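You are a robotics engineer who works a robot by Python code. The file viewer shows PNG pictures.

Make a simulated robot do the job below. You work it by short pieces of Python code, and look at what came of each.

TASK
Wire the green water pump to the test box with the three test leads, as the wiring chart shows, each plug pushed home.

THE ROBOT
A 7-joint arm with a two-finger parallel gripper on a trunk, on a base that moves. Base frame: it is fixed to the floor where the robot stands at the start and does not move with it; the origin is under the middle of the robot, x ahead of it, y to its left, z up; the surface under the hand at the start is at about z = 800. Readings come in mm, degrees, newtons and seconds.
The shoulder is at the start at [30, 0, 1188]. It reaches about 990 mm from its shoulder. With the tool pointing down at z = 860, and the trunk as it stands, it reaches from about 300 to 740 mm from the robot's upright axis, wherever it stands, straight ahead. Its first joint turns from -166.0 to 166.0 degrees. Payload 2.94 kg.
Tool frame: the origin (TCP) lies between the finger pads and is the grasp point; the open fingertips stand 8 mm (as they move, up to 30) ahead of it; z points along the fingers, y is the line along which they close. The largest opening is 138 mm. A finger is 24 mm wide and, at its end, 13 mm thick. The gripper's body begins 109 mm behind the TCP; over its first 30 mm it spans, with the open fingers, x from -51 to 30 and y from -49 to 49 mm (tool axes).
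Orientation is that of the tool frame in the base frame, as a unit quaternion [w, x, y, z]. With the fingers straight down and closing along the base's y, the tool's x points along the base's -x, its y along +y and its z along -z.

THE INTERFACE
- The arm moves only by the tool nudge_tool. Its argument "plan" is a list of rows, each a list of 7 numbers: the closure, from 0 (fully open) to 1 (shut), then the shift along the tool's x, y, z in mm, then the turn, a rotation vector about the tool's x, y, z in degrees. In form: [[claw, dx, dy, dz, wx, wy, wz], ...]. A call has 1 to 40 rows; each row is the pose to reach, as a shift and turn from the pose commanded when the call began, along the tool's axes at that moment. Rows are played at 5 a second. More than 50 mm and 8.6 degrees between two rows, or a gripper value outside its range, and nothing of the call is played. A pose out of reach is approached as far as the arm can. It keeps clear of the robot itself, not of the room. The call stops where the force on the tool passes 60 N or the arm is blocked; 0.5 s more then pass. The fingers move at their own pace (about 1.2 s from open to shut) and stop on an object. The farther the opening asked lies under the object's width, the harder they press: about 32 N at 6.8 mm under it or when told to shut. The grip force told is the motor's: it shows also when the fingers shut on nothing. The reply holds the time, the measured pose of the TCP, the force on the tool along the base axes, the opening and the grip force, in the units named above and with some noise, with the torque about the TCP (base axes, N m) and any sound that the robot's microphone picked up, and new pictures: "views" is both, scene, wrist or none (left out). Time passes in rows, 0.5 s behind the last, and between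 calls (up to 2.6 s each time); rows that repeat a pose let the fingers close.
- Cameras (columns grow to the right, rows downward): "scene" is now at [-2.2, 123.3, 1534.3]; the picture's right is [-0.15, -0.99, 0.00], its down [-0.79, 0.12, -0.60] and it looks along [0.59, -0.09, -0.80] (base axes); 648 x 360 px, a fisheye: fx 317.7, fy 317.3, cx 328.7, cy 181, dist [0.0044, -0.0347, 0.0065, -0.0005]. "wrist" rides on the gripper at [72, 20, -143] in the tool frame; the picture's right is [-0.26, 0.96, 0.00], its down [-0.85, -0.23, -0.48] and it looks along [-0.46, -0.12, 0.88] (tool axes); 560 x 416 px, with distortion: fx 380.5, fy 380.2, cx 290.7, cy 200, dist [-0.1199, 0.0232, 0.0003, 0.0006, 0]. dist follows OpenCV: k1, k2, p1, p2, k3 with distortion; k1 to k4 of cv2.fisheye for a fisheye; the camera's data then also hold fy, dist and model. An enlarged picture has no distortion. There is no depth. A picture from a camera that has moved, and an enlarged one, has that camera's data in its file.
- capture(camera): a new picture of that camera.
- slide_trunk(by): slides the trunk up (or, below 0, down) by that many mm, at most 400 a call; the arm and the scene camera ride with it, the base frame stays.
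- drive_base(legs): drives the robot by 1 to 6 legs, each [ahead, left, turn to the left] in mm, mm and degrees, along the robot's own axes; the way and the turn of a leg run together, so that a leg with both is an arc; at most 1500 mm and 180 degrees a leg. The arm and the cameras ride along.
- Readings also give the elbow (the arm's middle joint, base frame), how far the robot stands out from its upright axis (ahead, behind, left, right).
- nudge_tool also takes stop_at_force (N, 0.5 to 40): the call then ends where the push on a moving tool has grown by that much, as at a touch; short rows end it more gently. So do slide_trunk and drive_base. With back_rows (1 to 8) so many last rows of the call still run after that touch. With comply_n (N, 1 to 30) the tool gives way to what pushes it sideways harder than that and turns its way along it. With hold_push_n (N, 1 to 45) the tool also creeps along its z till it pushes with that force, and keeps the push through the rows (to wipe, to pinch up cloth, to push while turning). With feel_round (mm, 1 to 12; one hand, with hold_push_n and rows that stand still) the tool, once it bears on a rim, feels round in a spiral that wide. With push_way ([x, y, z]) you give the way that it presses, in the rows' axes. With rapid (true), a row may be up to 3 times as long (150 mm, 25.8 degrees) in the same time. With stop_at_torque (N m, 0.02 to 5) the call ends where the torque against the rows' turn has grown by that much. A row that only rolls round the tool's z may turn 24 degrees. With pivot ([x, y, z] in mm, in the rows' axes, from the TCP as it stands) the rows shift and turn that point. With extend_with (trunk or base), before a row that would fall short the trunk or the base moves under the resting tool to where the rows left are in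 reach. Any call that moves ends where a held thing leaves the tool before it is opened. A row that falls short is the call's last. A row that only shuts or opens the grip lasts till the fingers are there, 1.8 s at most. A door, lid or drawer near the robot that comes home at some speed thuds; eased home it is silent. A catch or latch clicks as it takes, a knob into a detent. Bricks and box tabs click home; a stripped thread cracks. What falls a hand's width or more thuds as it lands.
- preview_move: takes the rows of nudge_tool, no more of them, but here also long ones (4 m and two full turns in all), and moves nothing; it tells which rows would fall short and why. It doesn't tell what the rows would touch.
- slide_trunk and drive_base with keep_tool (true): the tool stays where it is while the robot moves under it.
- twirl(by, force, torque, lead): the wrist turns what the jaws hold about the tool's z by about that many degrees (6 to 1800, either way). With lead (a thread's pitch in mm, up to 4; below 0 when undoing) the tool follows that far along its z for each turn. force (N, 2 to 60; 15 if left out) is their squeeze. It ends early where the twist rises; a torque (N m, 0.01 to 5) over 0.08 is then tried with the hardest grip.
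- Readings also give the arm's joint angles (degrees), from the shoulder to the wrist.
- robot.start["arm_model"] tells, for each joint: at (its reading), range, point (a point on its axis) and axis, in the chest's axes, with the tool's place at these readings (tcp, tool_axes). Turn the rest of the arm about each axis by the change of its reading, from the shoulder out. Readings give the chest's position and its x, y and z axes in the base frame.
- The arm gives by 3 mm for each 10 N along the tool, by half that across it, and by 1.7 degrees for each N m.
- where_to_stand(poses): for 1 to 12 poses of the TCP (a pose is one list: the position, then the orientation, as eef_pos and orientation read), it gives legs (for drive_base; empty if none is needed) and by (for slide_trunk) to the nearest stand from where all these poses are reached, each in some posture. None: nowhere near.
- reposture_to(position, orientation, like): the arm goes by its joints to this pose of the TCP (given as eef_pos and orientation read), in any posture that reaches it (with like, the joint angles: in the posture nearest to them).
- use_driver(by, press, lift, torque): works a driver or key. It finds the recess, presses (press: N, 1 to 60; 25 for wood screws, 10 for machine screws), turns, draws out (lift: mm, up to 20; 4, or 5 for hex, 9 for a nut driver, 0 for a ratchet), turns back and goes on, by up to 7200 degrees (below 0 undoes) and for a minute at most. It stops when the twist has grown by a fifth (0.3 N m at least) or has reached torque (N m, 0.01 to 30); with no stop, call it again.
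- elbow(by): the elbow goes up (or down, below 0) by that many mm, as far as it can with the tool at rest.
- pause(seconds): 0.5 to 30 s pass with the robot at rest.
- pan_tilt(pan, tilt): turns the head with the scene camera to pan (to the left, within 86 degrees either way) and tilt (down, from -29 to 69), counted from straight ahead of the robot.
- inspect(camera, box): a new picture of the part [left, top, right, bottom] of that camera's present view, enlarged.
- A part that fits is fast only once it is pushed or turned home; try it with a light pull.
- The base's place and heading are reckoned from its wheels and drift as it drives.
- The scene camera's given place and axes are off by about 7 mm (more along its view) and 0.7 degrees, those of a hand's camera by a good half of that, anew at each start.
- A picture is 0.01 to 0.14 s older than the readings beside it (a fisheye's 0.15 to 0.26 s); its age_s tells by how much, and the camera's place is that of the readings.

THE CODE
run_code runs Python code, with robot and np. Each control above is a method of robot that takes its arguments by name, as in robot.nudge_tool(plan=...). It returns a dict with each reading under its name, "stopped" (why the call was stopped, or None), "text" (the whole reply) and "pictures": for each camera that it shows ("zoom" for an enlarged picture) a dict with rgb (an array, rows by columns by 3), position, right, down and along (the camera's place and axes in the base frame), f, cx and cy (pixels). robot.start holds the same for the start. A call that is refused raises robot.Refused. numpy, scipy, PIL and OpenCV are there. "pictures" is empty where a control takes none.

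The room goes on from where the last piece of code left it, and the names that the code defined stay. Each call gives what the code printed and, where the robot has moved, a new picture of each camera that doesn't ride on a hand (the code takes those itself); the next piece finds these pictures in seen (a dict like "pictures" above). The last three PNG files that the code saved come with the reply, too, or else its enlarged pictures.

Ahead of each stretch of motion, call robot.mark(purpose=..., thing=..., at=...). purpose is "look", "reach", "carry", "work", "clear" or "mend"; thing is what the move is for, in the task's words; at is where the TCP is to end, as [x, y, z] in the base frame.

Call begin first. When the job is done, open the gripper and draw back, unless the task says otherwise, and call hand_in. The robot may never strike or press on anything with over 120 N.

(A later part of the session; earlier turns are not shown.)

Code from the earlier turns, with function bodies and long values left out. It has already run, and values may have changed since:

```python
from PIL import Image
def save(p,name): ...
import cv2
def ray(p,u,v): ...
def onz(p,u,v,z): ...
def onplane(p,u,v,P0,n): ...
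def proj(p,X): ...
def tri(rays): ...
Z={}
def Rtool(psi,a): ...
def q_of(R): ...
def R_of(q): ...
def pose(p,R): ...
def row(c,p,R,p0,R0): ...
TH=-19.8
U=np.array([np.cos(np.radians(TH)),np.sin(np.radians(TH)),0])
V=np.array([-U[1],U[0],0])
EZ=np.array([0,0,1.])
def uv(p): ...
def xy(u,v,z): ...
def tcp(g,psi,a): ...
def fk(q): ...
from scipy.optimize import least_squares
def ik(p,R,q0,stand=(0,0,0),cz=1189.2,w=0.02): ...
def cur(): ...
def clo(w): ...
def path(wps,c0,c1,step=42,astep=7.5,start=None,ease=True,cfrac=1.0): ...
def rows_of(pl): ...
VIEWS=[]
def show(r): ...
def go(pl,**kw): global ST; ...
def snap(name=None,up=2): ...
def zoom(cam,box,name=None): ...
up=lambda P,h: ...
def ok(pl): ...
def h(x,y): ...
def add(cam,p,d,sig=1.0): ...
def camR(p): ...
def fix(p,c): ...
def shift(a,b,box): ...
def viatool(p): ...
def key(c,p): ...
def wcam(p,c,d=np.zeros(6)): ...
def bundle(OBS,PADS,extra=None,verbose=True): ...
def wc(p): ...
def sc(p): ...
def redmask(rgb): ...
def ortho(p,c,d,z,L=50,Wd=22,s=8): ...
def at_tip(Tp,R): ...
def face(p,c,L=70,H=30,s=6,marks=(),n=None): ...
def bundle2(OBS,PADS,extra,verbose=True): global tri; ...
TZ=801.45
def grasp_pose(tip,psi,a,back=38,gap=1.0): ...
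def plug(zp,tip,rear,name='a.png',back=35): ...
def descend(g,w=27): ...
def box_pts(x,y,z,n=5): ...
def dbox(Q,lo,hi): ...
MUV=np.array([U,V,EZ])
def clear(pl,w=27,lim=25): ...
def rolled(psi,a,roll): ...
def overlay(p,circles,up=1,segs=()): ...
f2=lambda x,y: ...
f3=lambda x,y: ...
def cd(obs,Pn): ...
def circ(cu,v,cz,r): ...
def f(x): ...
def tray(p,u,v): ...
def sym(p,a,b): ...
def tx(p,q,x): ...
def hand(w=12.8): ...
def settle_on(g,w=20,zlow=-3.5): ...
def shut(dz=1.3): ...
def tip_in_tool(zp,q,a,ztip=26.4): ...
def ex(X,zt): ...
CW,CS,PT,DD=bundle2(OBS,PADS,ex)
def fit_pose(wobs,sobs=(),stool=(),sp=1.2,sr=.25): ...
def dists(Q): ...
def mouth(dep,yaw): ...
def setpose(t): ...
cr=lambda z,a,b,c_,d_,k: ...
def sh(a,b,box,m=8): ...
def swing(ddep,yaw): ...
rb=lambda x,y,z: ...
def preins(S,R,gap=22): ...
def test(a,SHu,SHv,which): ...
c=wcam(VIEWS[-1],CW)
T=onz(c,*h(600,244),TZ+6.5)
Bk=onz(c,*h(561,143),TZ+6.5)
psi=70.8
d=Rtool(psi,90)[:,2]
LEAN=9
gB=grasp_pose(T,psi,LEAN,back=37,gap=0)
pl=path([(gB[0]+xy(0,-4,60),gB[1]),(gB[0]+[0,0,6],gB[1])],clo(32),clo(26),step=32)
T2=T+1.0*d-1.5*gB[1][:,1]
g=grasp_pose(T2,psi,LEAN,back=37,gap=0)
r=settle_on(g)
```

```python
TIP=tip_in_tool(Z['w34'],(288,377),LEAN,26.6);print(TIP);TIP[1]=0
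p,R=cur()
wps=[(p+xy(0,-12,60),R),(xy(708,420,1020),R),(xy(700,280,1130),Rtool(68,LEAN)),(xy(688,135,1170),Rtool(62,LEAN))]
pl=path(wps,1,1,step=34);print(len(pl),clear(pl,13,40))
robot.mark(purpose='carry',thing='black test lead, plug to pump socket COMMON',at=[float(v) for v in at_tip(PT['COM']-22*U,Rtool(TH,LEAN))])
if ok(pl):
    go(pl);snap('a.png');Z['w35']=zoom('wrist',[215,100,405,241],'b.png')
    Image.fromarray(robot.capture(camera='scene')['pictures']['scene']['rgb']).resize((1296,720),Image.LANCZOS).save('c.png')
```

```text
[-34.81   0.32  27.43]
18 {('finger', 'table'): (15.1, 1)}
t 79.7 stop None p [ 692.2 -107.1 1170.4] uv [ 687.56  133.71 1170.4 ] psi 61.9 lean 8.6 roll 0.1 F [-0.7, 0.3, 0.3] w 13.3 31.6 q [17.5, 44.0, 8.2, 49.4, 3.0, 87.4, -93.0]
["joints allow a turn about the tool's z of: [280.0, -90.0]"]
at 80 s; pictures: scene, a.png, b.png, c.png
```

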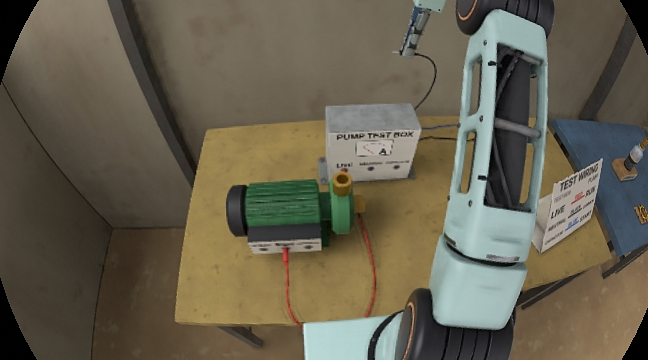

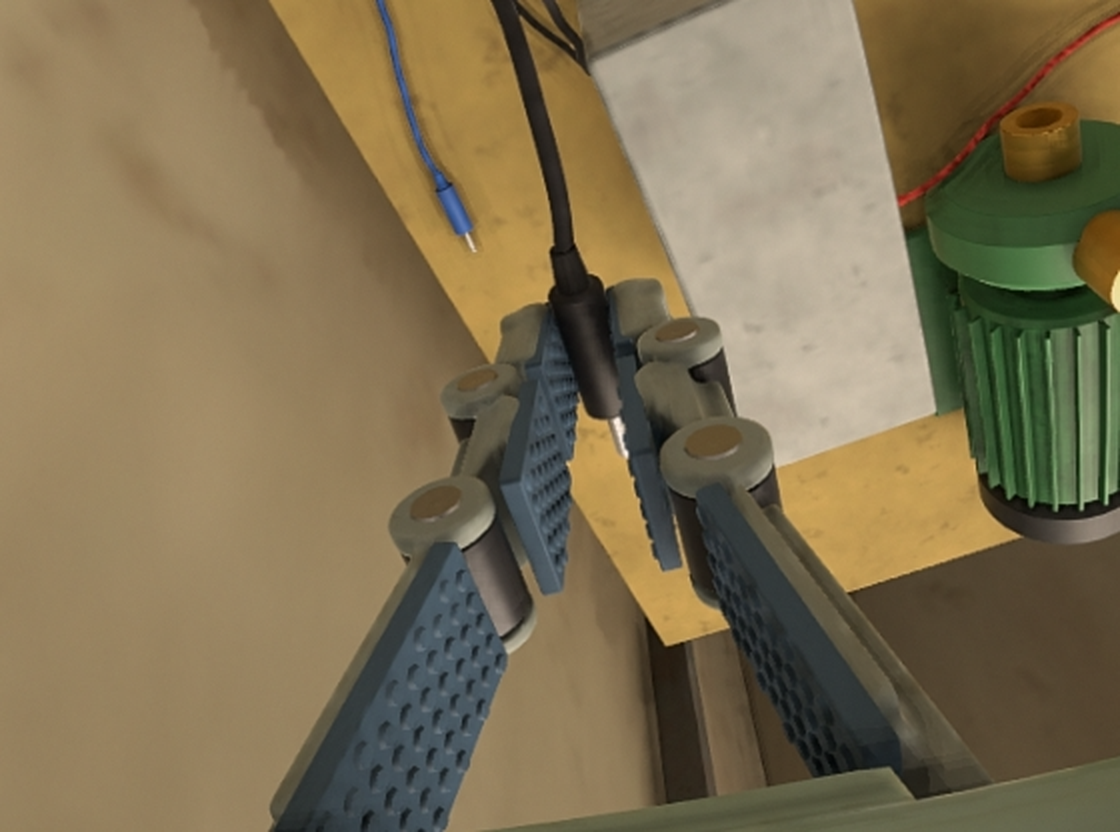

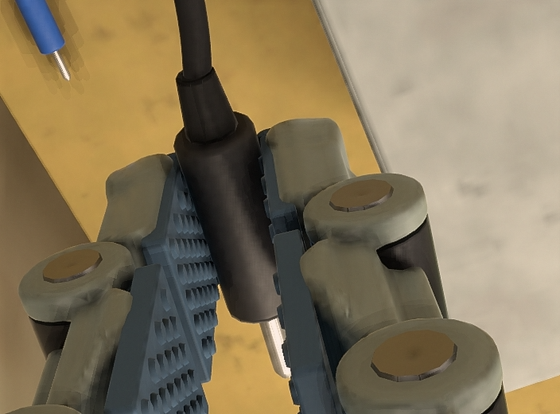

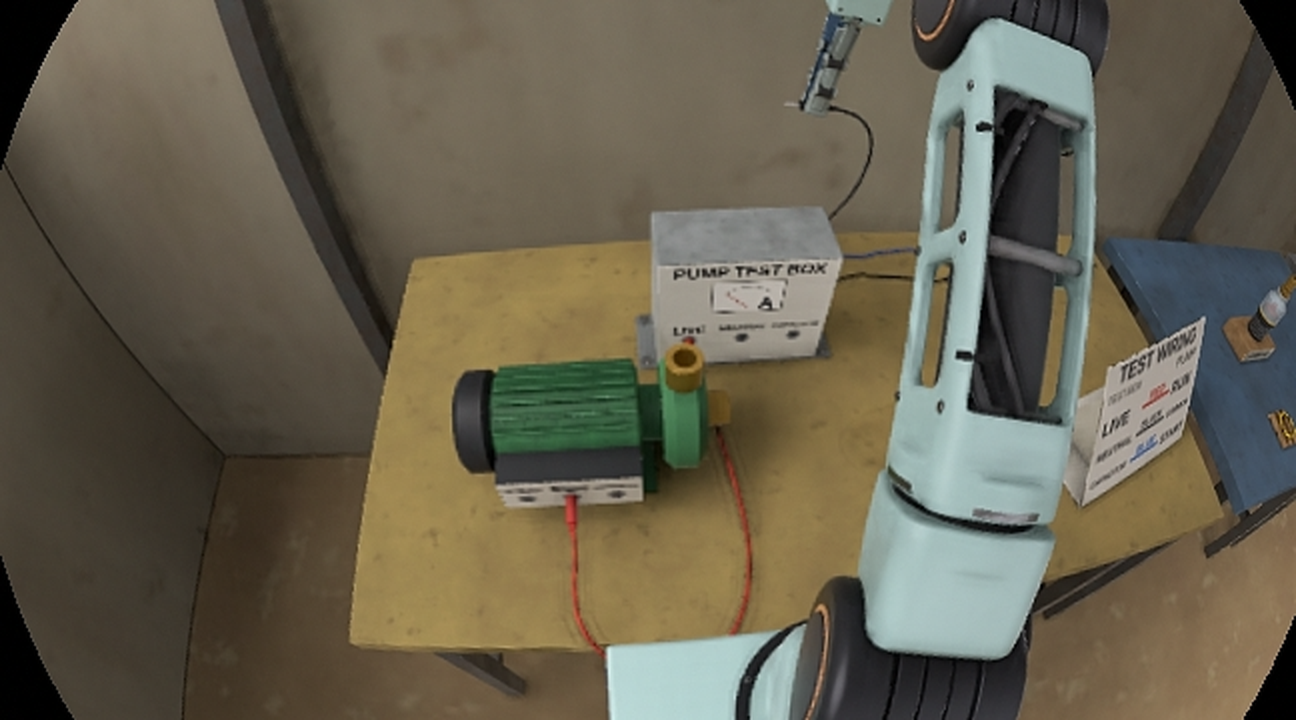

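```python
c=wcam(VIEWS[-1],CW);TBLUE=onz(c,*h(474,251),TZ+6.5);Bk=onz(c,*h(440,175),TZ+6.5);d=(TBLUE-Bk)/np.linalg.norm(TBLUE-Bk);print(uv(TBLUE),np.linalg.norm(TBLUE-Bk),np.degrees(np.arctan2(d[1],d[0])))
r=robot.drive_base(legs=[[-122,-140,0]]);ST=dict(r);show(r);print(r['robot x, y, heading'],uv([*r['robot x, y, heading'][:2],0]))
w=snap('a.png');Z['s36']=zoom('scene',[230,40,470,280],'b.png')
```

```text
[802.55 234.7  807.95] 58.72263155118185 65.08178676552619
t 81.6 stop None p [ 534.  -196.2 1169.9] uv [ 568.89   -3.71 1169.9 ] psi 61.9 lean 9.1 roll 0.2 F [-0.1, 0.4, 0.2] w 13.3 31.6 q [17.7, 44.2, 8.4, 49.3, 3.2, 87.5, -93.1]
[-37.5, 120.8, -19.4] [-76.2  100.96   0.  ]
at 82 s; pictures: scene, a.png, b.png
```

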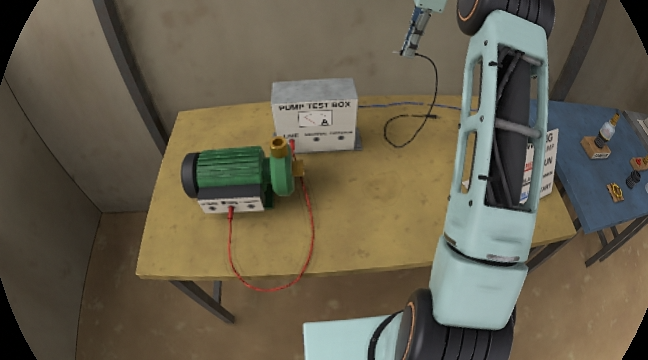

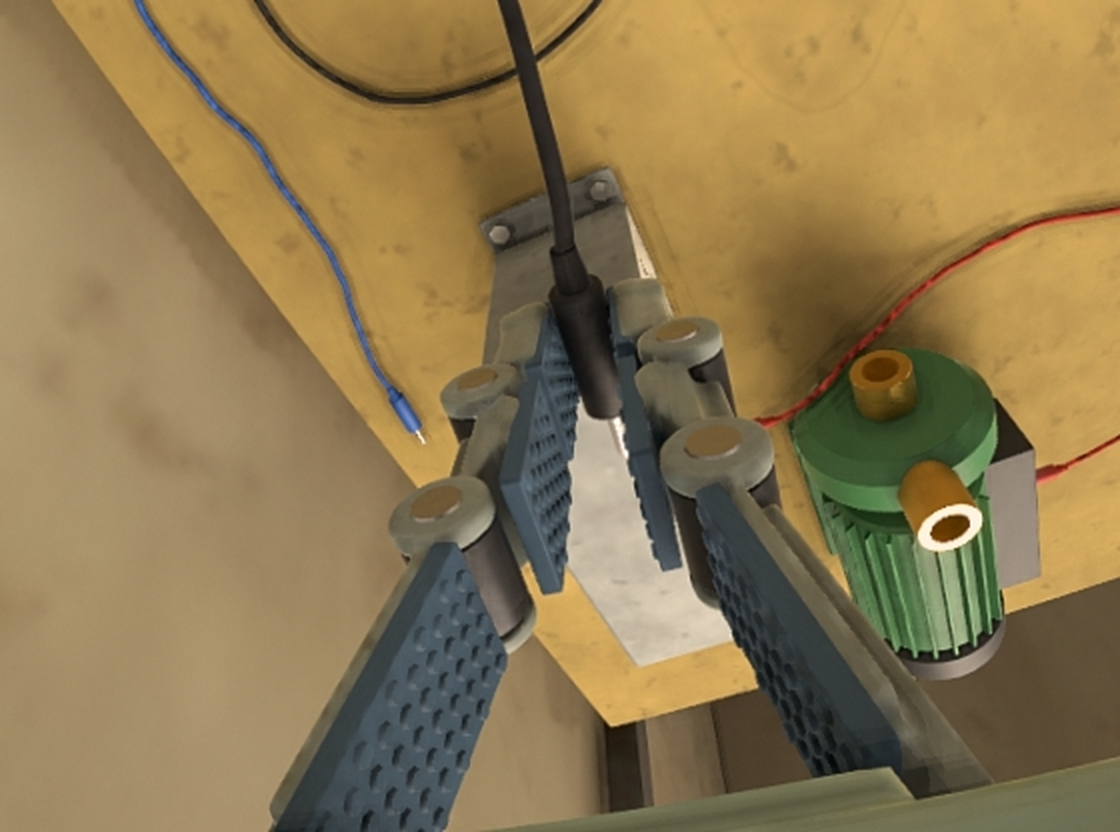

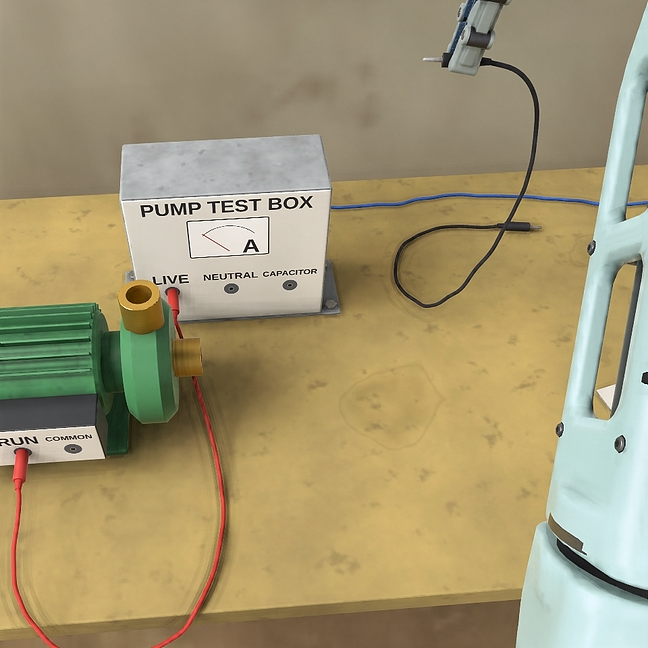

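```python
c=fix(Z['s36'],CS)
for k,q in dict(NEU=(231.5,288.5),CAP=(290,285),COM=(73,449)).items(): print(k,uv(onz(c,*q,PT[k][2])-PT[k]))
c=wcam(VIEWS[-1],CW)
for k,q in dict(boltF=h(599,188),boltB=h(499,234)).items(): print(k,uv(onz(c,*q,811)-PT[k]))
Ri=Rtool(TH,LEAN);pre=at_tip(PT['COM']-14*U,Ri)
wps=[(xy(455,90,1075),Rtool(42,LEAN)),(xy(350,235,990),Rtool(12,LEAN)),(pre+xy(-12,-30,38),Rtool(TH+7,LEAN)),(pre,Ri)]
pl=path(wps,1,1,step=36,astep=6);print(len(pl),clear(pl,13,40),ok(pl+[(1,at_tip(PT['COM']+20*U,Ri),Ri)]))
```

```text
NEU [-0.84  1.91  0.  ]
CAP [-0.57  1.89  0.  ]
COM [-1.    1.55  0.  ]
boltF [ 4.18 -1.96 -0.36]
boltB [2.42 0.69 3.73]
18 {('finger', 'term'): (36.0, 18)} True
at 82 s; pictures: scene
```

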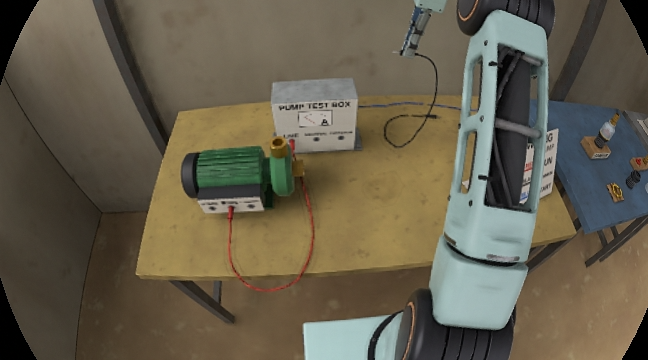

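```python
pre=at_tip(PT['COM']-10*U+1.0*V,Ri)
wps=[(xy(455,90,1075),Rtool(42,LEAN)),(xy(350,235,990),Rtool(12,LEAN)),(pre+xy(-14,-30,38),Rtool(TH+7,LEAN)),(pre+xy(-8,-3,4),Ri),(pre,Ri)]
pl=path(wps,1,1,step=36,astep=6)
if ok(pl):
    go(pl);snap('a.png');Z['w37']=zoom('wrist',[215,150,415,298],'b.png');Z['w37p']=zoom('wrist',[215,100,405,241])
    print(shift(Z['w35']['rgb'],Z['w37p']['rgb'],(172,65,255,160)))
```

```text
t 86.2 stop None p [420.2 272.3 883.5] uv [303.12 398.54 883.5 ] psi -19.6 lean 9.1 roll 0.1 F [0.7, -0.5, -0.3] w 13.3 32.0 q [-53.8, 38.4, -11.9, 117.0, 3.0, 18.8, 42.3]
["joints allow a turn about the tool's z of: [180.0, -270.0]"]
(np.float32(-0.93418884), np.float32(-0.34178162), 0.9753875136375427)
at 86 s; pictures: scene, a.png, b.png
```

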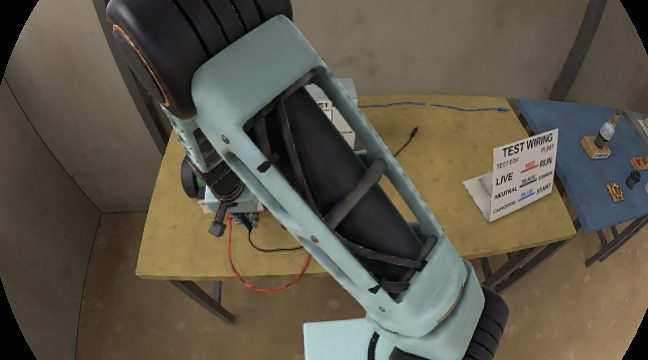

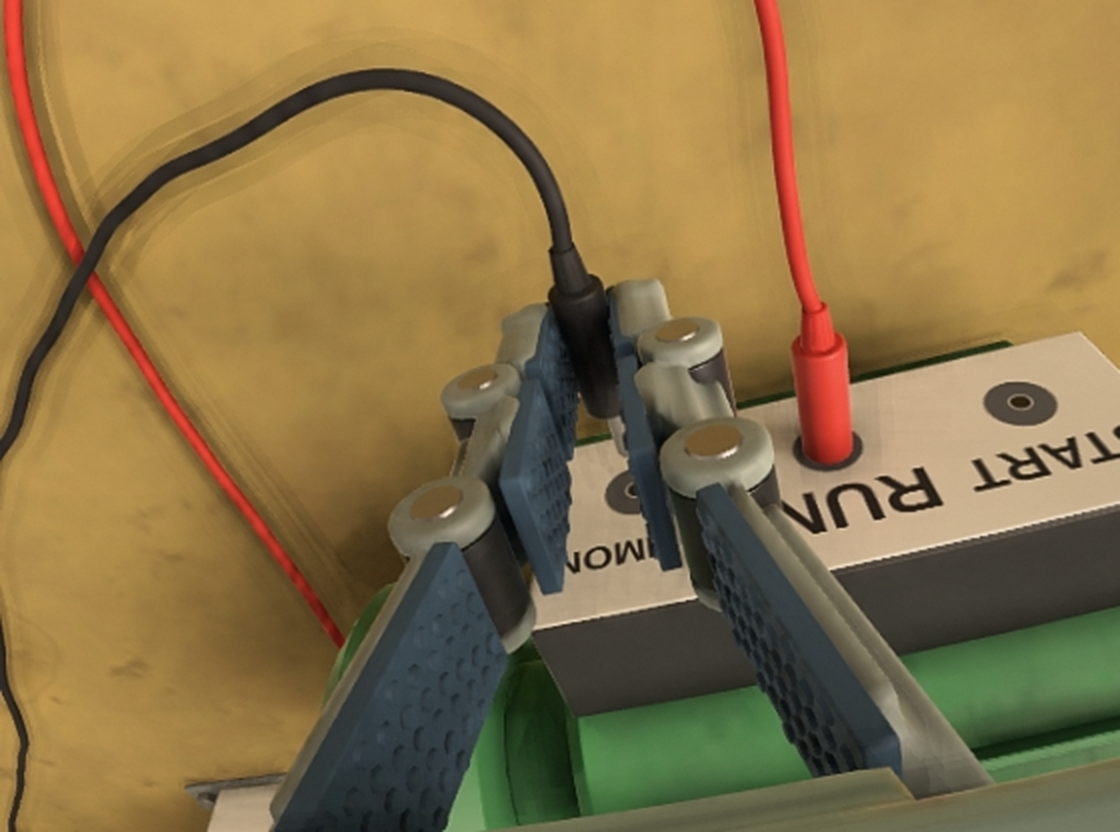

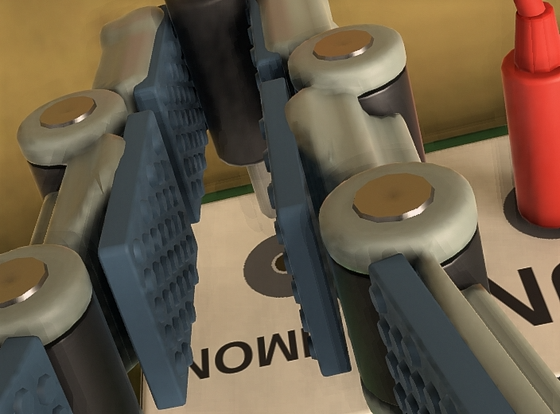

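```python
Z['w37a']=zoom('wrist',[440,150,560,240],'a.png')
def ring(zp,X0,dd=np.zeros(6),rad=9.0,dbg=None):
    """centre of a socket's grey ring (even if half hidden), as a pixel of zp"""
    c=wcam(zp,CW,dd);s=10;L=16
    im=face(c,X0,L=L,H=L,s=s).astype(np.float32);g=cv2.GaussianBlur(im[...,0],(0,0),1.0)
    cen=np.array([L*s,L*s],float)
    for it in range(3):
        pts=[]
        for a in np.linspace(0,2*np.pi,72,endpoint=False):
            rr=np.arange((rad-(3.2,1.5,1)[it])*s,(rad+(3.2,1.5,1)[it])*s,.5);xs=cen[0]+rr*np.cos(a);ys=cen[1]+rr*np.sin(a)
            pr=cv2.remap(g,xs[None].astype(np.float32),ys[None].astype(np.float32),cv2.INTER_LINEAR)[0]
            col=cv2.remap(im,xs[None].astype(np.float32),ys[None].astype(np.float32),cv2.INTER_LINEAR)[0]
            lo,hi=pr[:4].mean(),pr[-4:].mean();ci,co=col[:4].mean(0),col[-4:].mean(0)
            if hi>1.6*lo and hi>110 and ci[0]>=ci[2]*.98 and ci[0]<1.6*ci[2] and co[0]>1.08*co[2] and co[0]>1.04*co[1]:
                i=np.argmax(pr>(lo+hi)/2);pts.append((xs[i],ys[i]))
        pts=np.array(pts)
        f=least_squares(lambda x:np.r_[np.hypot(pts[:,0]-x[0],pts[:,1]-x[1])-x[2],(x[2]-rad*s)*1.5],[*cen,rad*s],loss='cauchy',f_scale=1);cen=f.x[:2]
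    X=np.array(X0)-(cen[0]/s-L)*V-(cen[1]/s-L)*EZ
    o=np.ascontiguousarray(im.astype(np.uint8))
    for q in pts: cv2.circle(o,tuple(int(round(a)) for a in q),1,(255,255,0),-1)
    for r_ in (f.x[2],25): cv2.circle(o,tuple(int(round(a*16)) for a in cen),int(r_*16),(0,255,0),1,cv2.LINE_AA,4)
    if dbg is not None: dbg.append(o)
    print('ring',len(pts),round(f.x[2]/s,2),uv(X-X0));return proj(c,X)
dbg=[];qC=ring(Z['w37'],PT['COM'],dbg=dbg);qS=ring(Z['w37a'],PT['STA'],dbg=dbg)
Image.fromarray(np.hstack(dbg)).save('b.png')
```

```text
ring 34 8.98 [-0.    0.31  1.38]
ring 72 9.02 [0.   0.1  1.59]
at 86 s; pictures: a.png, b.png
```

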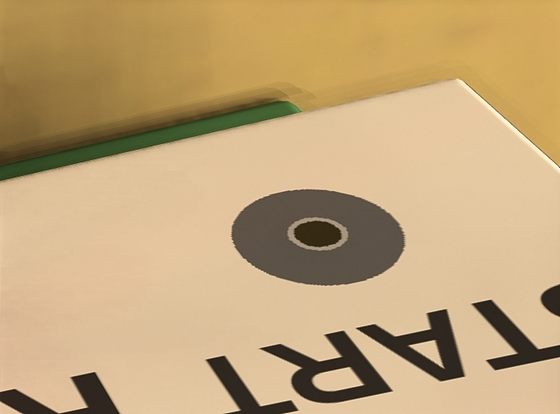

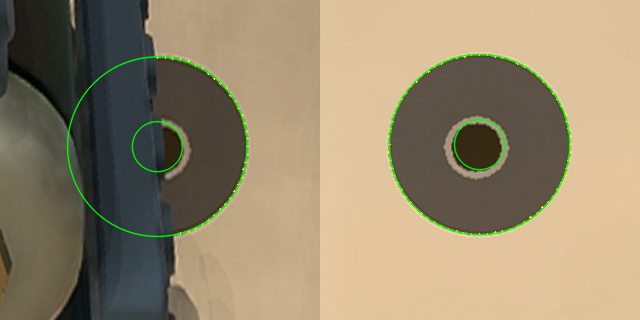

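```python
SK=dict(RUN=xy(353.1,450.55,861.2),COM=xy(353.35,398.55,861.2),STA=xy(352.85,502.55,861.2),LIV=PT['LIV'],NEU=PT['NEU'],CAP=PT['CAP'])
dd=fit_pose([(Z['w37'],SK['COM'],qC,.7),(Z['w37a'],SK['STA'],qS,1.0)],sp=1.5,sr=.15);t=wcam(Z['w37'],CW,dd);Tn=t['tp']+t['tR']@TIP;print(uv(Tn-SK['COM']))
def insert(S,R,t,guard=9,to=16.0):
    setpose(t);d0=(t['tp']+t['tR']@TIP-S)@U
    deps=[x for x in(-9,-6,-3.5) if x>d0+1.5]+[-1.5,0,1.5,3.5,6,9,12,14,to]
    pl=[(1,at_tip(S+x*U,R),R) for x in deps]
    r=go(pl,stop_at_force=guard);p,R_=cur();print('F',np.array(r['wrist_force'])@MUV.T,'depth',(p+R@TIP-S)@U);return r
robot.mark(purpose='work',thing='black plug into pump socket COMMON',at=[float(v) for v in at_tip(SK['COM']+19*U,Ri)])
r=insert(SK['COM'],Rtool(-19.6,LEAN),t)
Z['w38']=zoom('wrist',[215,100,405,241],'b.png')
```

```text
fit [-1.16 -0.11 -0.33  0.03  0.01 -0.04] res [-0.1  0.1  0.  -0.2]
[-12.59  -0.37   0.36]
t 89.4 stop stopped in row 12: the force on the tool changed by as much as was asked; the commanded pose now lies on the row's line, as far along as the tool got p [444.2 263.3 883.7] uv [328.75 398.2  883.7 ] psi -19.5 lean 9.1 roll 0.0 F [-0.7, -0.5, -0.3] w 13.3 32.3 q [-50.8, 39.8, -11.1, 113.2, 2.9, 20.9, 40.2]
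["joints allow a turn about the tool's z of: [180.0, -270.0]", "stopped in row 12: the force on the tool changed by as much as was asked; the commanded pose now lies on the row's line, as far along as the tool got"]
F [-0.49 -0.71 -0.3 ] depth 14.071133684646098
at 89 s; pictures: scene, b.png
```

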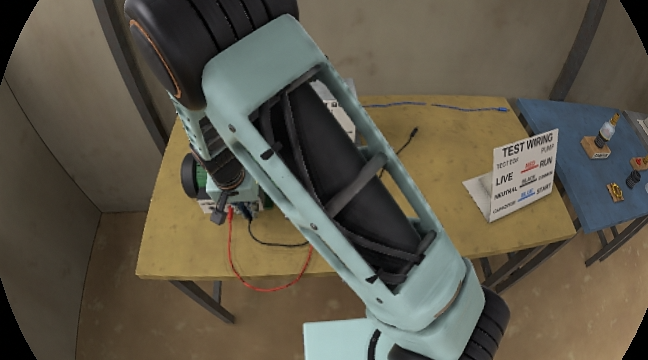

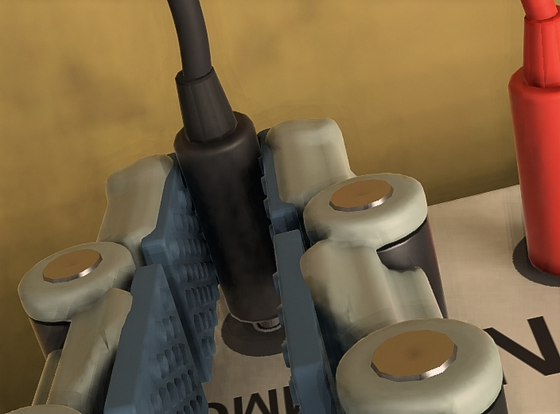

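```python
def press(n=12):
    p,R=cur();r=go([(1,p+s*U,R) for s in np.arange(2,n+.1,2)],stop_at_force=26);F=np.array(r['wrist_force'])@MUV.T;print('F',F);return r,F
def tug(F,thing):
    p,R=cur();b=-F[0]/2.2+1.7
    robot.mark(purpose='work',thing='light pull on the '+thing,at=[float(v) for v in p-.5*U])
    r=go([(1,p-s*U,R) for s in(b*.4,b*.8,b,b,b)]);print('F',np.array(r['wrist_force'])@MUV.T,'moved',uv(cur()[0]-p));return r
r,F=press()
za=zoom('wrist',[265,170,355,237],'a.png')
if 'snap' in r['text'] and not r['stopped']:
    tug(F,'black plug in COMMON');zb=zoom('wrist',[265,170,355,237],'b.png')
```

```text
t 90.9 stop None p [448.9 262.5 883.9] uv [333.44 399.04 883.9 ] psi -19.6 lean 8.5 roll -0.3 F [-13.5, 3.2, 3.9] w 13.3 31.4 q [-49.6, 40.4, -10.6, 111.6, 2.9, 22.4, 39.3]
["joints allow a turn about the tool's z of: [180.0, -270.0]", 'heard: snap']
F [-13.79  -1.56   3.9 ]
t 92.0 stop None p [448.6 262.6 883.5] uv [333.13 399.03 883.5 ] psi -19.5 lean 9.2 roll 0.1 F [1.2, -0.7, 1.3] w 13.3 31.7 q [-50.5, 40.1, -11.2, 112.6, 2.8, 21.0, 39.9]
['mean force: [0.5, -0.69, 1.53]', "joints allow a turn about the tool's z of: [180.0, -270.0]"]
F [ 1.37 -0.25  1.3 ] moved [-0.32 -0.01 -0.4 ]
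at 92 s; pictures: scene, a.png, b.png
```

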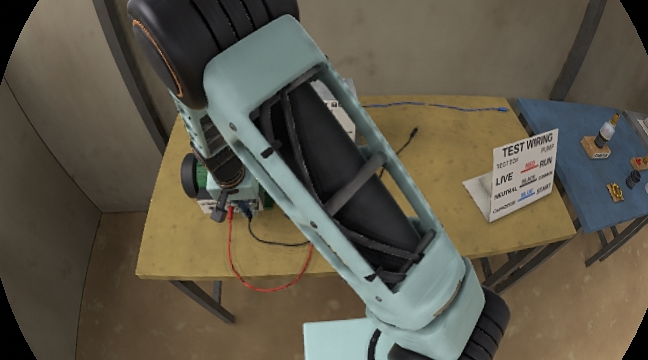

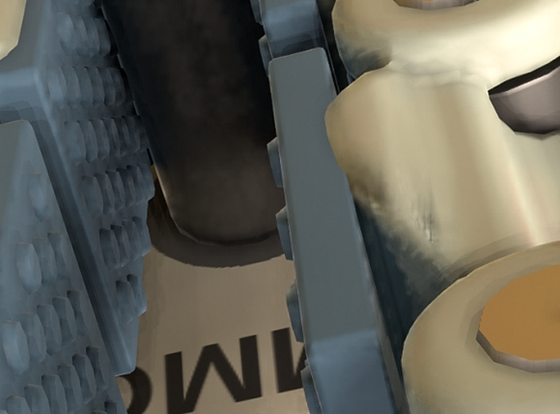

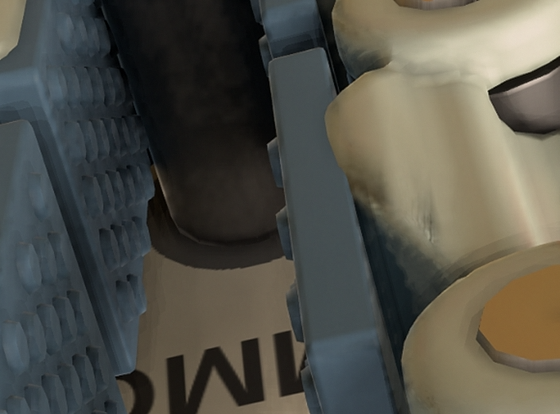

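```python
def tug(F,thing):
    p,R=cur();b=-F[0]/1.9+2.0
    robot.mark(purpose='work',thing='light pull on the '+thing,at=[float(v) for v in p-.5*U])
    r=go([(1,p-s*U,R) for s in(b*.4,b*.8,b,b,b)]);print('F',np.array(r['wrist_force'])@MUV.T,'moved',uv(cur()[0]-p));return r
p,R=cur();r=go([(1,p-1.6*U,R)]*3);print(np.array(r['wrist_force'])@MUV.T)
zb=zoom('wrist',[265,170,355,237],'b.png')
Z['s39']=zoom('scene',[380,105,440,165],'a.png')
```

```text
t 92.7 stop None p [448.5 262.6 883.5] uv [333.03 399.   883.5 ] psi -19.5 lean 9.3 roll 0.1 F [4.4, -2.4, -0.3] w 13.3 32.3 q [-50.6, 40.0, -11.3, 112.7, 2.8, 20.9, 40.0]
['mean force: [4.15, -1.78, -0.3]', "joints allow a turn about the tool's z of: [180.0, -270.0]"]
[ 4.95 -0.77 -0.3 ]
at 93 s; pictures: scene, b.png, a.png
```

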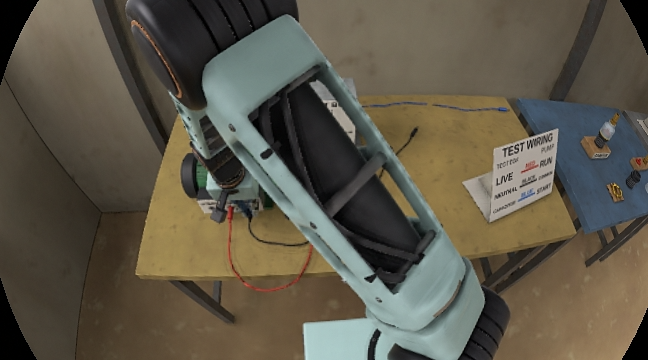

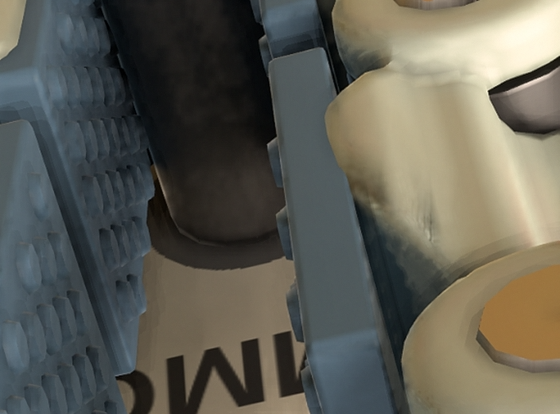

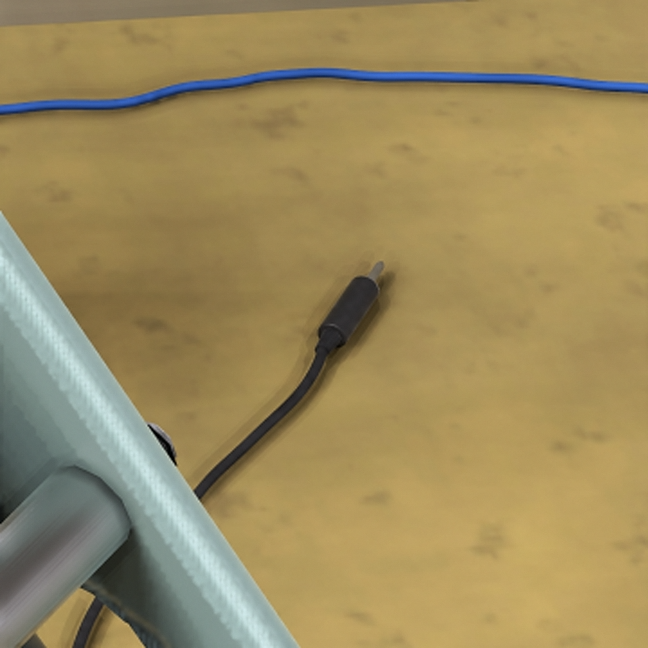

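```python
c=fix(Z['s39'],CS);T=onz(c,382,261,TZ+6.5);Bk=onz(c,323,350,TZ+6.5);d=(T-Bk)/np.linalg.norm(T-Bk);psi=np.degrees(np.arctan2(d[1],d[0]));print(uv(T),np.linalg.norm(T-Bk),psi)
gK=grasp_pose(T,psi,18,back=35,gap=0);print(uv(gK[0]))
p,R=cur()
wps=[(p+xy(-12,-2,55),R),(xy(335,290,985),Rtool(-28,12)),(xy(450,70,965),Rtool(-45,16)),(gK[0]-18*d+[0,0,50],gK[1])]
pl=[(clo(30),p,R)]+path(wps,clo(30),clo(30),step=38)
Rn=Rtool(TH,18);TIPn=np.array([-33.8,0,34.4])
chk=path([gK,(gK[0]+[0,0,60],gK[1]),(SK['NEU']-20*U-Rn@TIPn,Rn),(SK['NEU']+19*U-Rn@TIPn,Rn)],1,1,step=80,astep=15,start=wps[-1],ease=False)
print(len(pl),clear(pl,30,30),ok(pl+chk))
```

```text
[ 662.73 -119.03  807.95] 62.39070202487249 -56.51616005378356
[628.55 -93.54 831.45]
21 {('finger', 'term'): (3.5, 1)} True
at 93 s; pictures: scene
```

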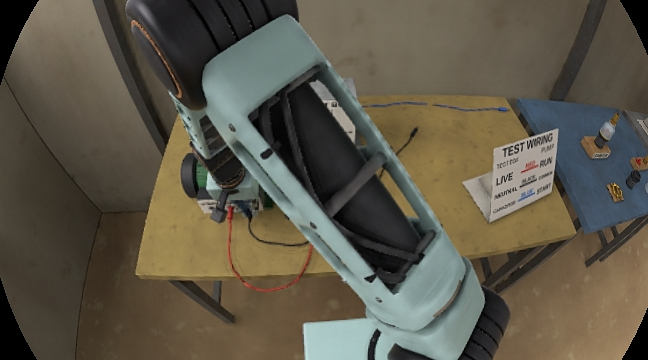

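```python
robot.mark(purpose='clear',thing='black plug in pump socket COMMON',at=[float(v) for v in wps[0][0]])
go(pl[:1])
robot.mark(purpose='reach',thing='black test lead, second plug',at=[float(v) for v in gK[0]])
go(path(wps,clo(30),clo(30),step=38))
Z['w40']=zoom('wrist',[205,60,415,216],'b.png');Z['s40']=zoom('scene',[170,110,400,320],'c.png')
Image.fromarray(ortho(wcam(Z['w40'],CW),T-35*d,d,TZ+6.5)).save('a.png')
```

```text
t 93.9 stop None p [448.4 262.5 883.4] uv [332.97 398.87 883.4 ] psi -19.5 lean 9.3 roll 0.1 F [0.2, 0.2, -0.5] w 29.5 0.0 q [-50.6, 40.1, -11.3, 112.7, 2.7, 20.9, 40.0]
['mean force: [0.59, -0.5, -0.2]', "joints allow a turn about the tool's z of: [180.0, -270.0]"]
t 98.4 stop None p [ 546.1 -284.2  879.6] uv [610.08 -82.41 879.6 ] psi -56.9 lean 17.8 roll -0.5 F [-0.6, -0.4, 0.0] w 29.5 0.0 q [2.9, 59.5, -16.9, 74.2, 11.2, 32.1, 18.9]
["joints allow a turn about the tool's z of: [180.0, -230.0]"]
at 98 s; pictures: scene, b.png, c.png, a.png
```

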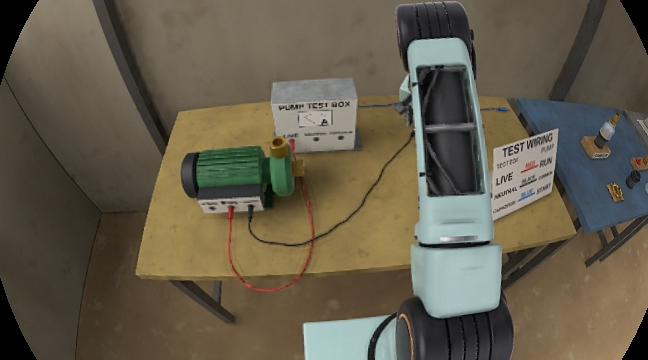

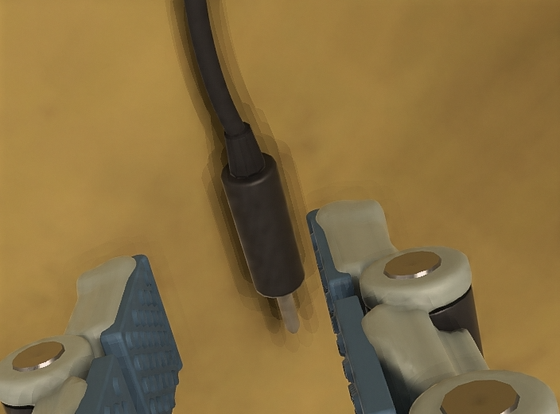

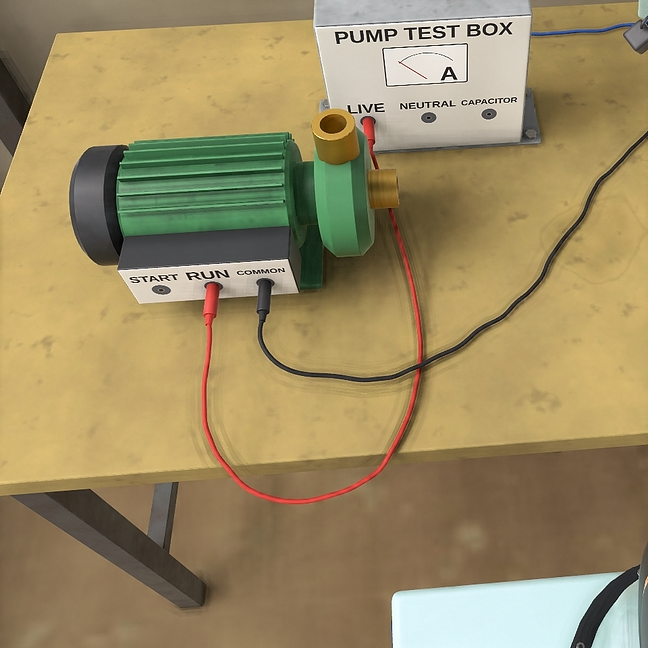

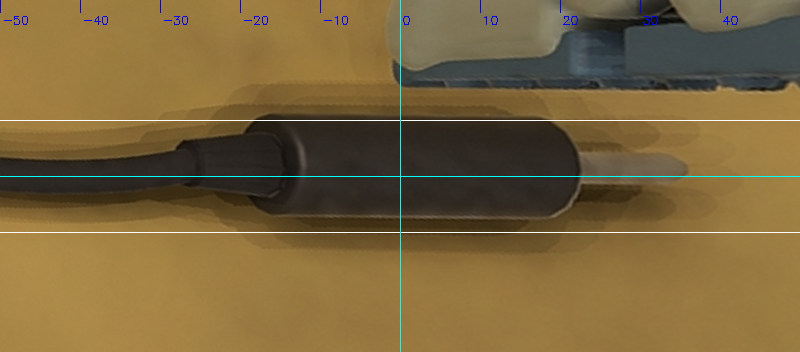

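```python
T=T+1.0*d+0.9*gK[1][:,1];psi-=0.5;d=Rtool(psi,90)[:,2];gK=grasp_pose(T,psi,18,back=35,gap=0)
pl=path([(gK[0]+[0,0,22],gK[1]),(gK[0]+[0,0,6],gK[1])],clo(30),clo(26),step=20)
if ok(pl):
    go(pl);Z['w41']=zoom('wrist',[215,100,405,241],'b.png')
    Image.fromarray(ortho(wcam(Z['w41'],CW),T-35*d,d,TZ+6.5)).save('c.png')
```

```text
t 99.8 stop None p [ 561.1 -300.7  838.3] uv [629.79 -92.86 838.3 ] psi -57.0 lean 18.0 roll 0.1 F [0.5, -0.4, 0.0] w 25.8 0.0 q [5.0, 66.9, -15.9, 66.2, 11.8, 31.9, 19.0]
["joints allow a turn about the tool's z of: [180.0, -230.0]"]
at 100 s; pictures: scene, b.png, c.png
```

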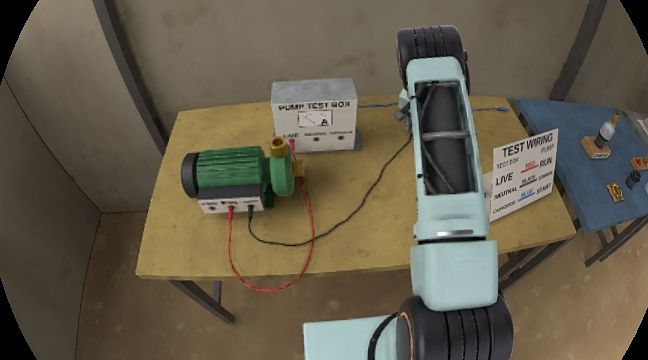

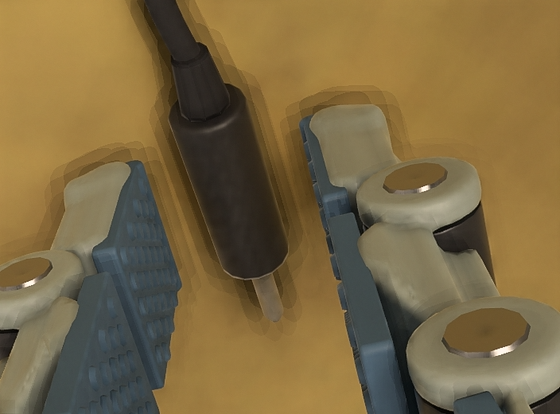

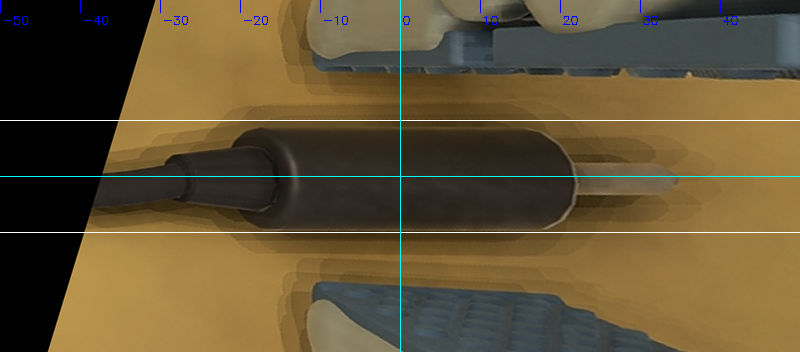

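```python
g=grasp_pose(T-0.2*d-0.3*gK[1][:,1],psi,18,back=35,gap=0)
r=settle_on(g)
Z['w42']=zoom('wrist',[215,100,405,241],'a.png')
if r['stopped']:
    shut(1.3);Z['w43']=zoom('wrist',[215,100,405,241],'b.png')
```

```text
t 101.7 stop stopped in row 7: the force on the tool changed by as much as was asked; the commanded pose now lies on the row's line, as far along as the tool got p [ 559.  -301.5  831.9] uv [628.08 -94.32 831.9 ] psi -57.0 lean 18.0 roll 0.1 F [0.7, -0.2, 0.7] w 20.3 0.1 q [5.2, 67.6, -15.8, 65.9, 11.9, 31.5, 19.0]
["joints allow a turn about the tool's z of: [180.0, -230.0]", "stopped in row 7: the force on the tool changed by as much as was asked; the commanded pose now lies on the row's line, as far along as the tool got"]
t 102.4 stop None p [ 560.6 -301.5  831.2] uv [629.59 -93.78 831.2 ] psi -57.0 lean 18.0 roll 0.1 F [-0.9, 0.6, 1.2] w 12.9 31.2 q [5.2, 67.9, -15.8, 65.6, 11.9, 31.6, 19.1]
['mean force: [-0.87, 0.17, 1.21]', "joints allow a turn about the tool's z of: [180.0, -230.0]"]
at 102 s; pictures: scene, a.png, b.png
```

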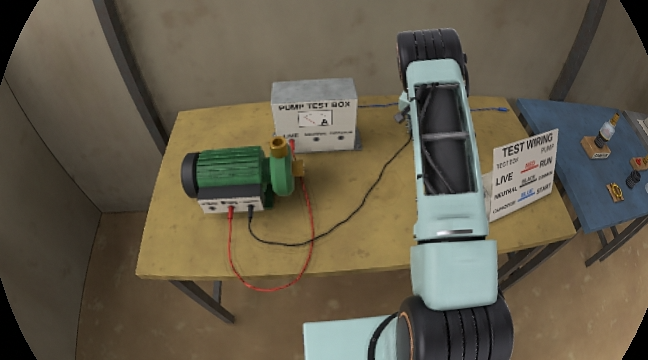

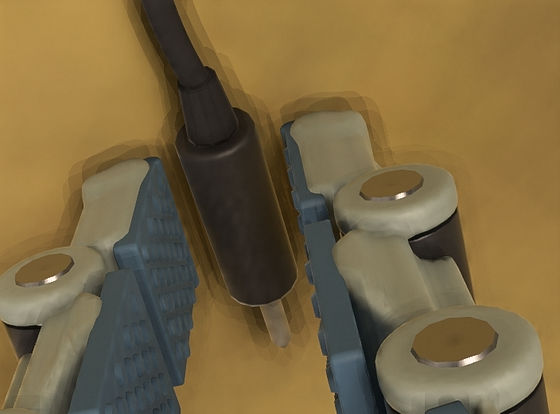

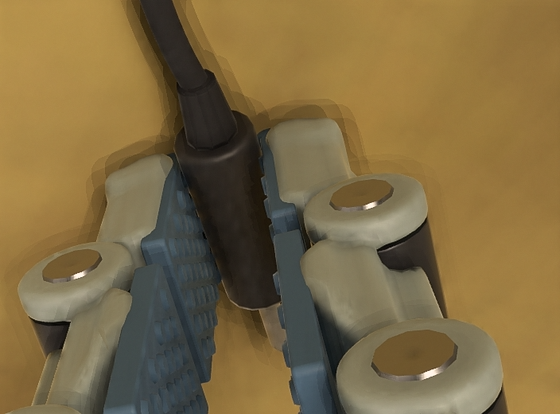

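```python
LEAN=18;TIP=tip_in_tool(Z['w43'],(284,351),LEAN,26.5);print(TIP);TIP[1]=0.0
TIP=TIP+1.0*np.array([-.52,0,.85])
Ri=Rtool(TH,LEAN);pre=at_tip(SK['NEU']-10*U+0.5*V,Ri);p,R=cur()
wps=[(p+xy(-6,4,30),R),(xy(560,-35,888),Rtool(-48,LEAN)),(xy(505,90,892),Rtool(-30,LEAN)),(pre+xy(-10,-22,2),Rtool(TH-1,LEAN)),(pre,Ri)]
pl=path(wps,1,1,step=26,astep=5);print(len(pl),clear(pl+[(1,at_tip(SK['NEU']+19*U,Ri),Ri)],13,30))
robot.mark(purpose='carry',thing='black test lead, plug to test box socket NEUTRAL',at=[float(v) for v in pre])
if ok(pl):
    go(pl);snap('a.png');Z['w44']=zoom('wrist',[215,150,415,298],'b.png');Z['w44p']=zoom('wrist',[215,100,405,241],'c.png')
    print(shift(Z['w43']['rgb'],Z['w44p']['rgb'],(172,65,255,160)))
```

```text
[-33.5    0.2   34.45]
17 {('finger', 'table'): (12.0, 1), ('body', 'box'): (9.4, 18), ('body', 'outlet'): (23.5, 17), ('finger', 'volute'): (29.7, 17), ('finger', 'box'): (4.1, 18)}
t 106.3 stop None p [565.5  34.2 881.8] uv [520.48 223.73 881.8 ] psi -19.8 lean 18.0 roll -0.0 F [0.2, 0.3, -0.9] w 12.9 31.4 q [-20.4, 45.8, -8.4, 102.2, 4.8, 15.0, 11.2]
["joints allow a turn about the tool's z of: [210.0, -240.0]"]
(np.float32(9.051102), np.float32(15.845375), 0.8742239475250244)
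at 106 s; pictures: scene, a.png, b.png, c.png
```

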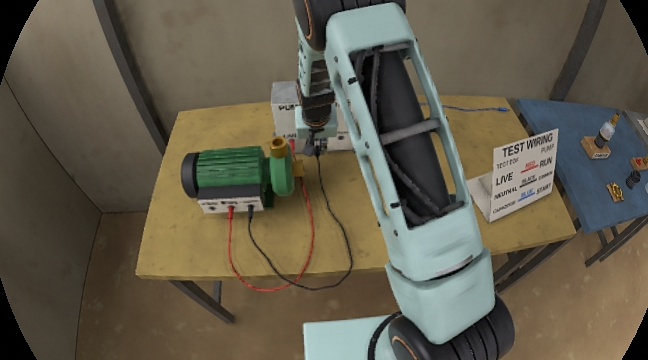

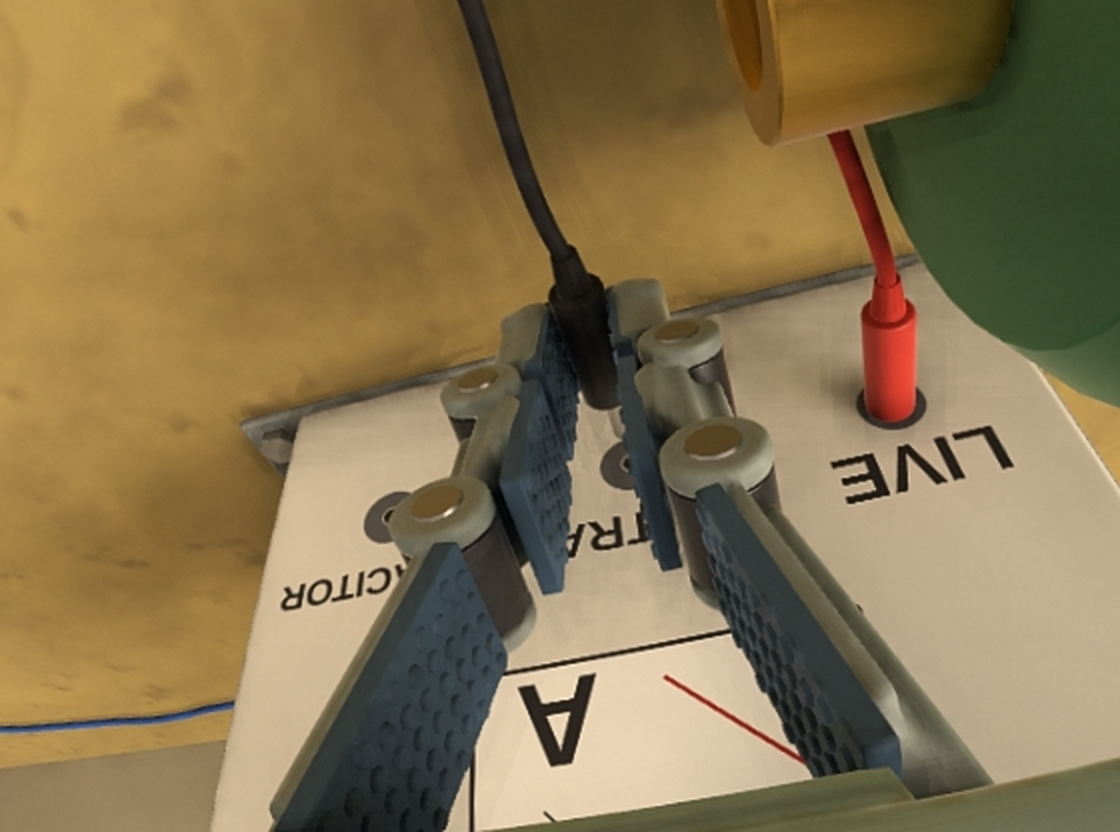

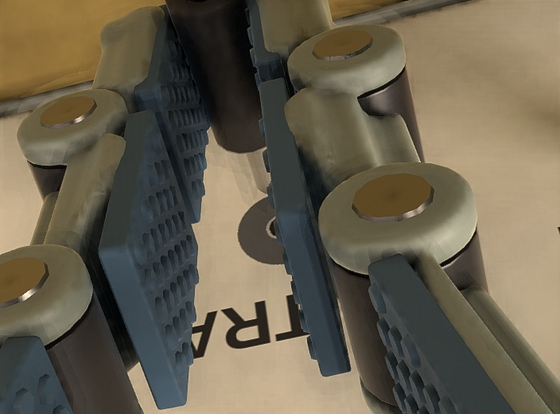

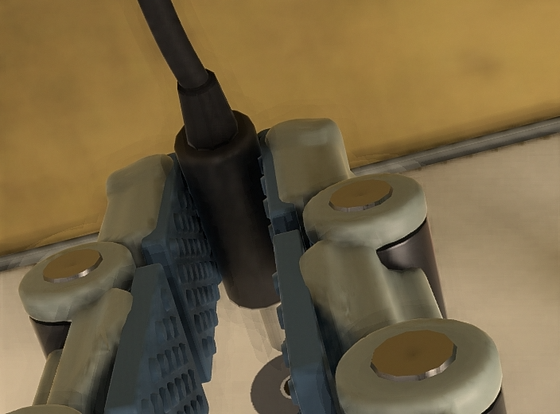

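```python
Z['w44c']=zoom('wrist',[150,215,260,297]);Z['w44l']=zoom('wrist',[390,160,500,242])
dbg=[];qN=ring(Z['w44'],SK['NEU'],dbg=dbg);qC=ring(Z['w44c'],SK['CAP'],dbg=dbg);qL=ring(Z['w44l'],SK['LIV'],dbg=dbg)
Image.fromarray(np.hstack(dbg)).save('b.png')
dd=fit_pose([(Z['w44'],SK['NEU'],qN,.7),(Z['w44c'],SK['CAP'],qC,1.2),(Z['w44l'],SK['LIV'],qL,1.5),(VIEWS[-1],PT['nB'],h(665,677),.7)],sp=1.5,sr=.15);t=wcam(Z['w44'],CW,dd);Tn=t['tp']+t['tR']@TIP;print(uv(Tn-SK['NEU']))
```

```text
ring 33 9.02 [0.   1.9  1.21]
ring 45 9.03 [0.   2.59 1.47]
Traceback (most recent call last):
  File "code93", line 3, in <module>
    dbg=[];qN=ring(Z['w44'],SK['NEU'],dbg=dbg);qC=ring(Z['w44c'],SK['CAP'],dbg=dbg);qL=ring(Z['w44l'],SK['LIV'],dbg=dbg)
                                                                                       ~~~~^^^^^^^^^^^^^^^^^^^^^^^^^^^^^
  File "code84", line 18, in ring
    f=least_squares(lambda x:np.r_[np.hypot(pts[:,0]-x[0],pts[:,1]-x[1])-x[2],(x[2]-rad*s)*1.5],[*cen,rad*s],loss='cauchy',f_scale=1);cen=f.x[:2]
  File "code84", line 18, in <lambda>
    f=least_squares(lambda x:np.r_[np.hypot(pts[:,0]-x[0],pts[:,1]-x[1])-x[2],(x[2]-rad*s)*1.5],[*cen,rad*s],loss='cauchy',f_scale=1);cen=f.x[:2]
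                                            ~~~^^^^^
IndexError: too many indices for array: array is 1-dimensional, but 2 were indexed
at 106 s; pictures: 310_zoom.png, 311_zoom.png
```

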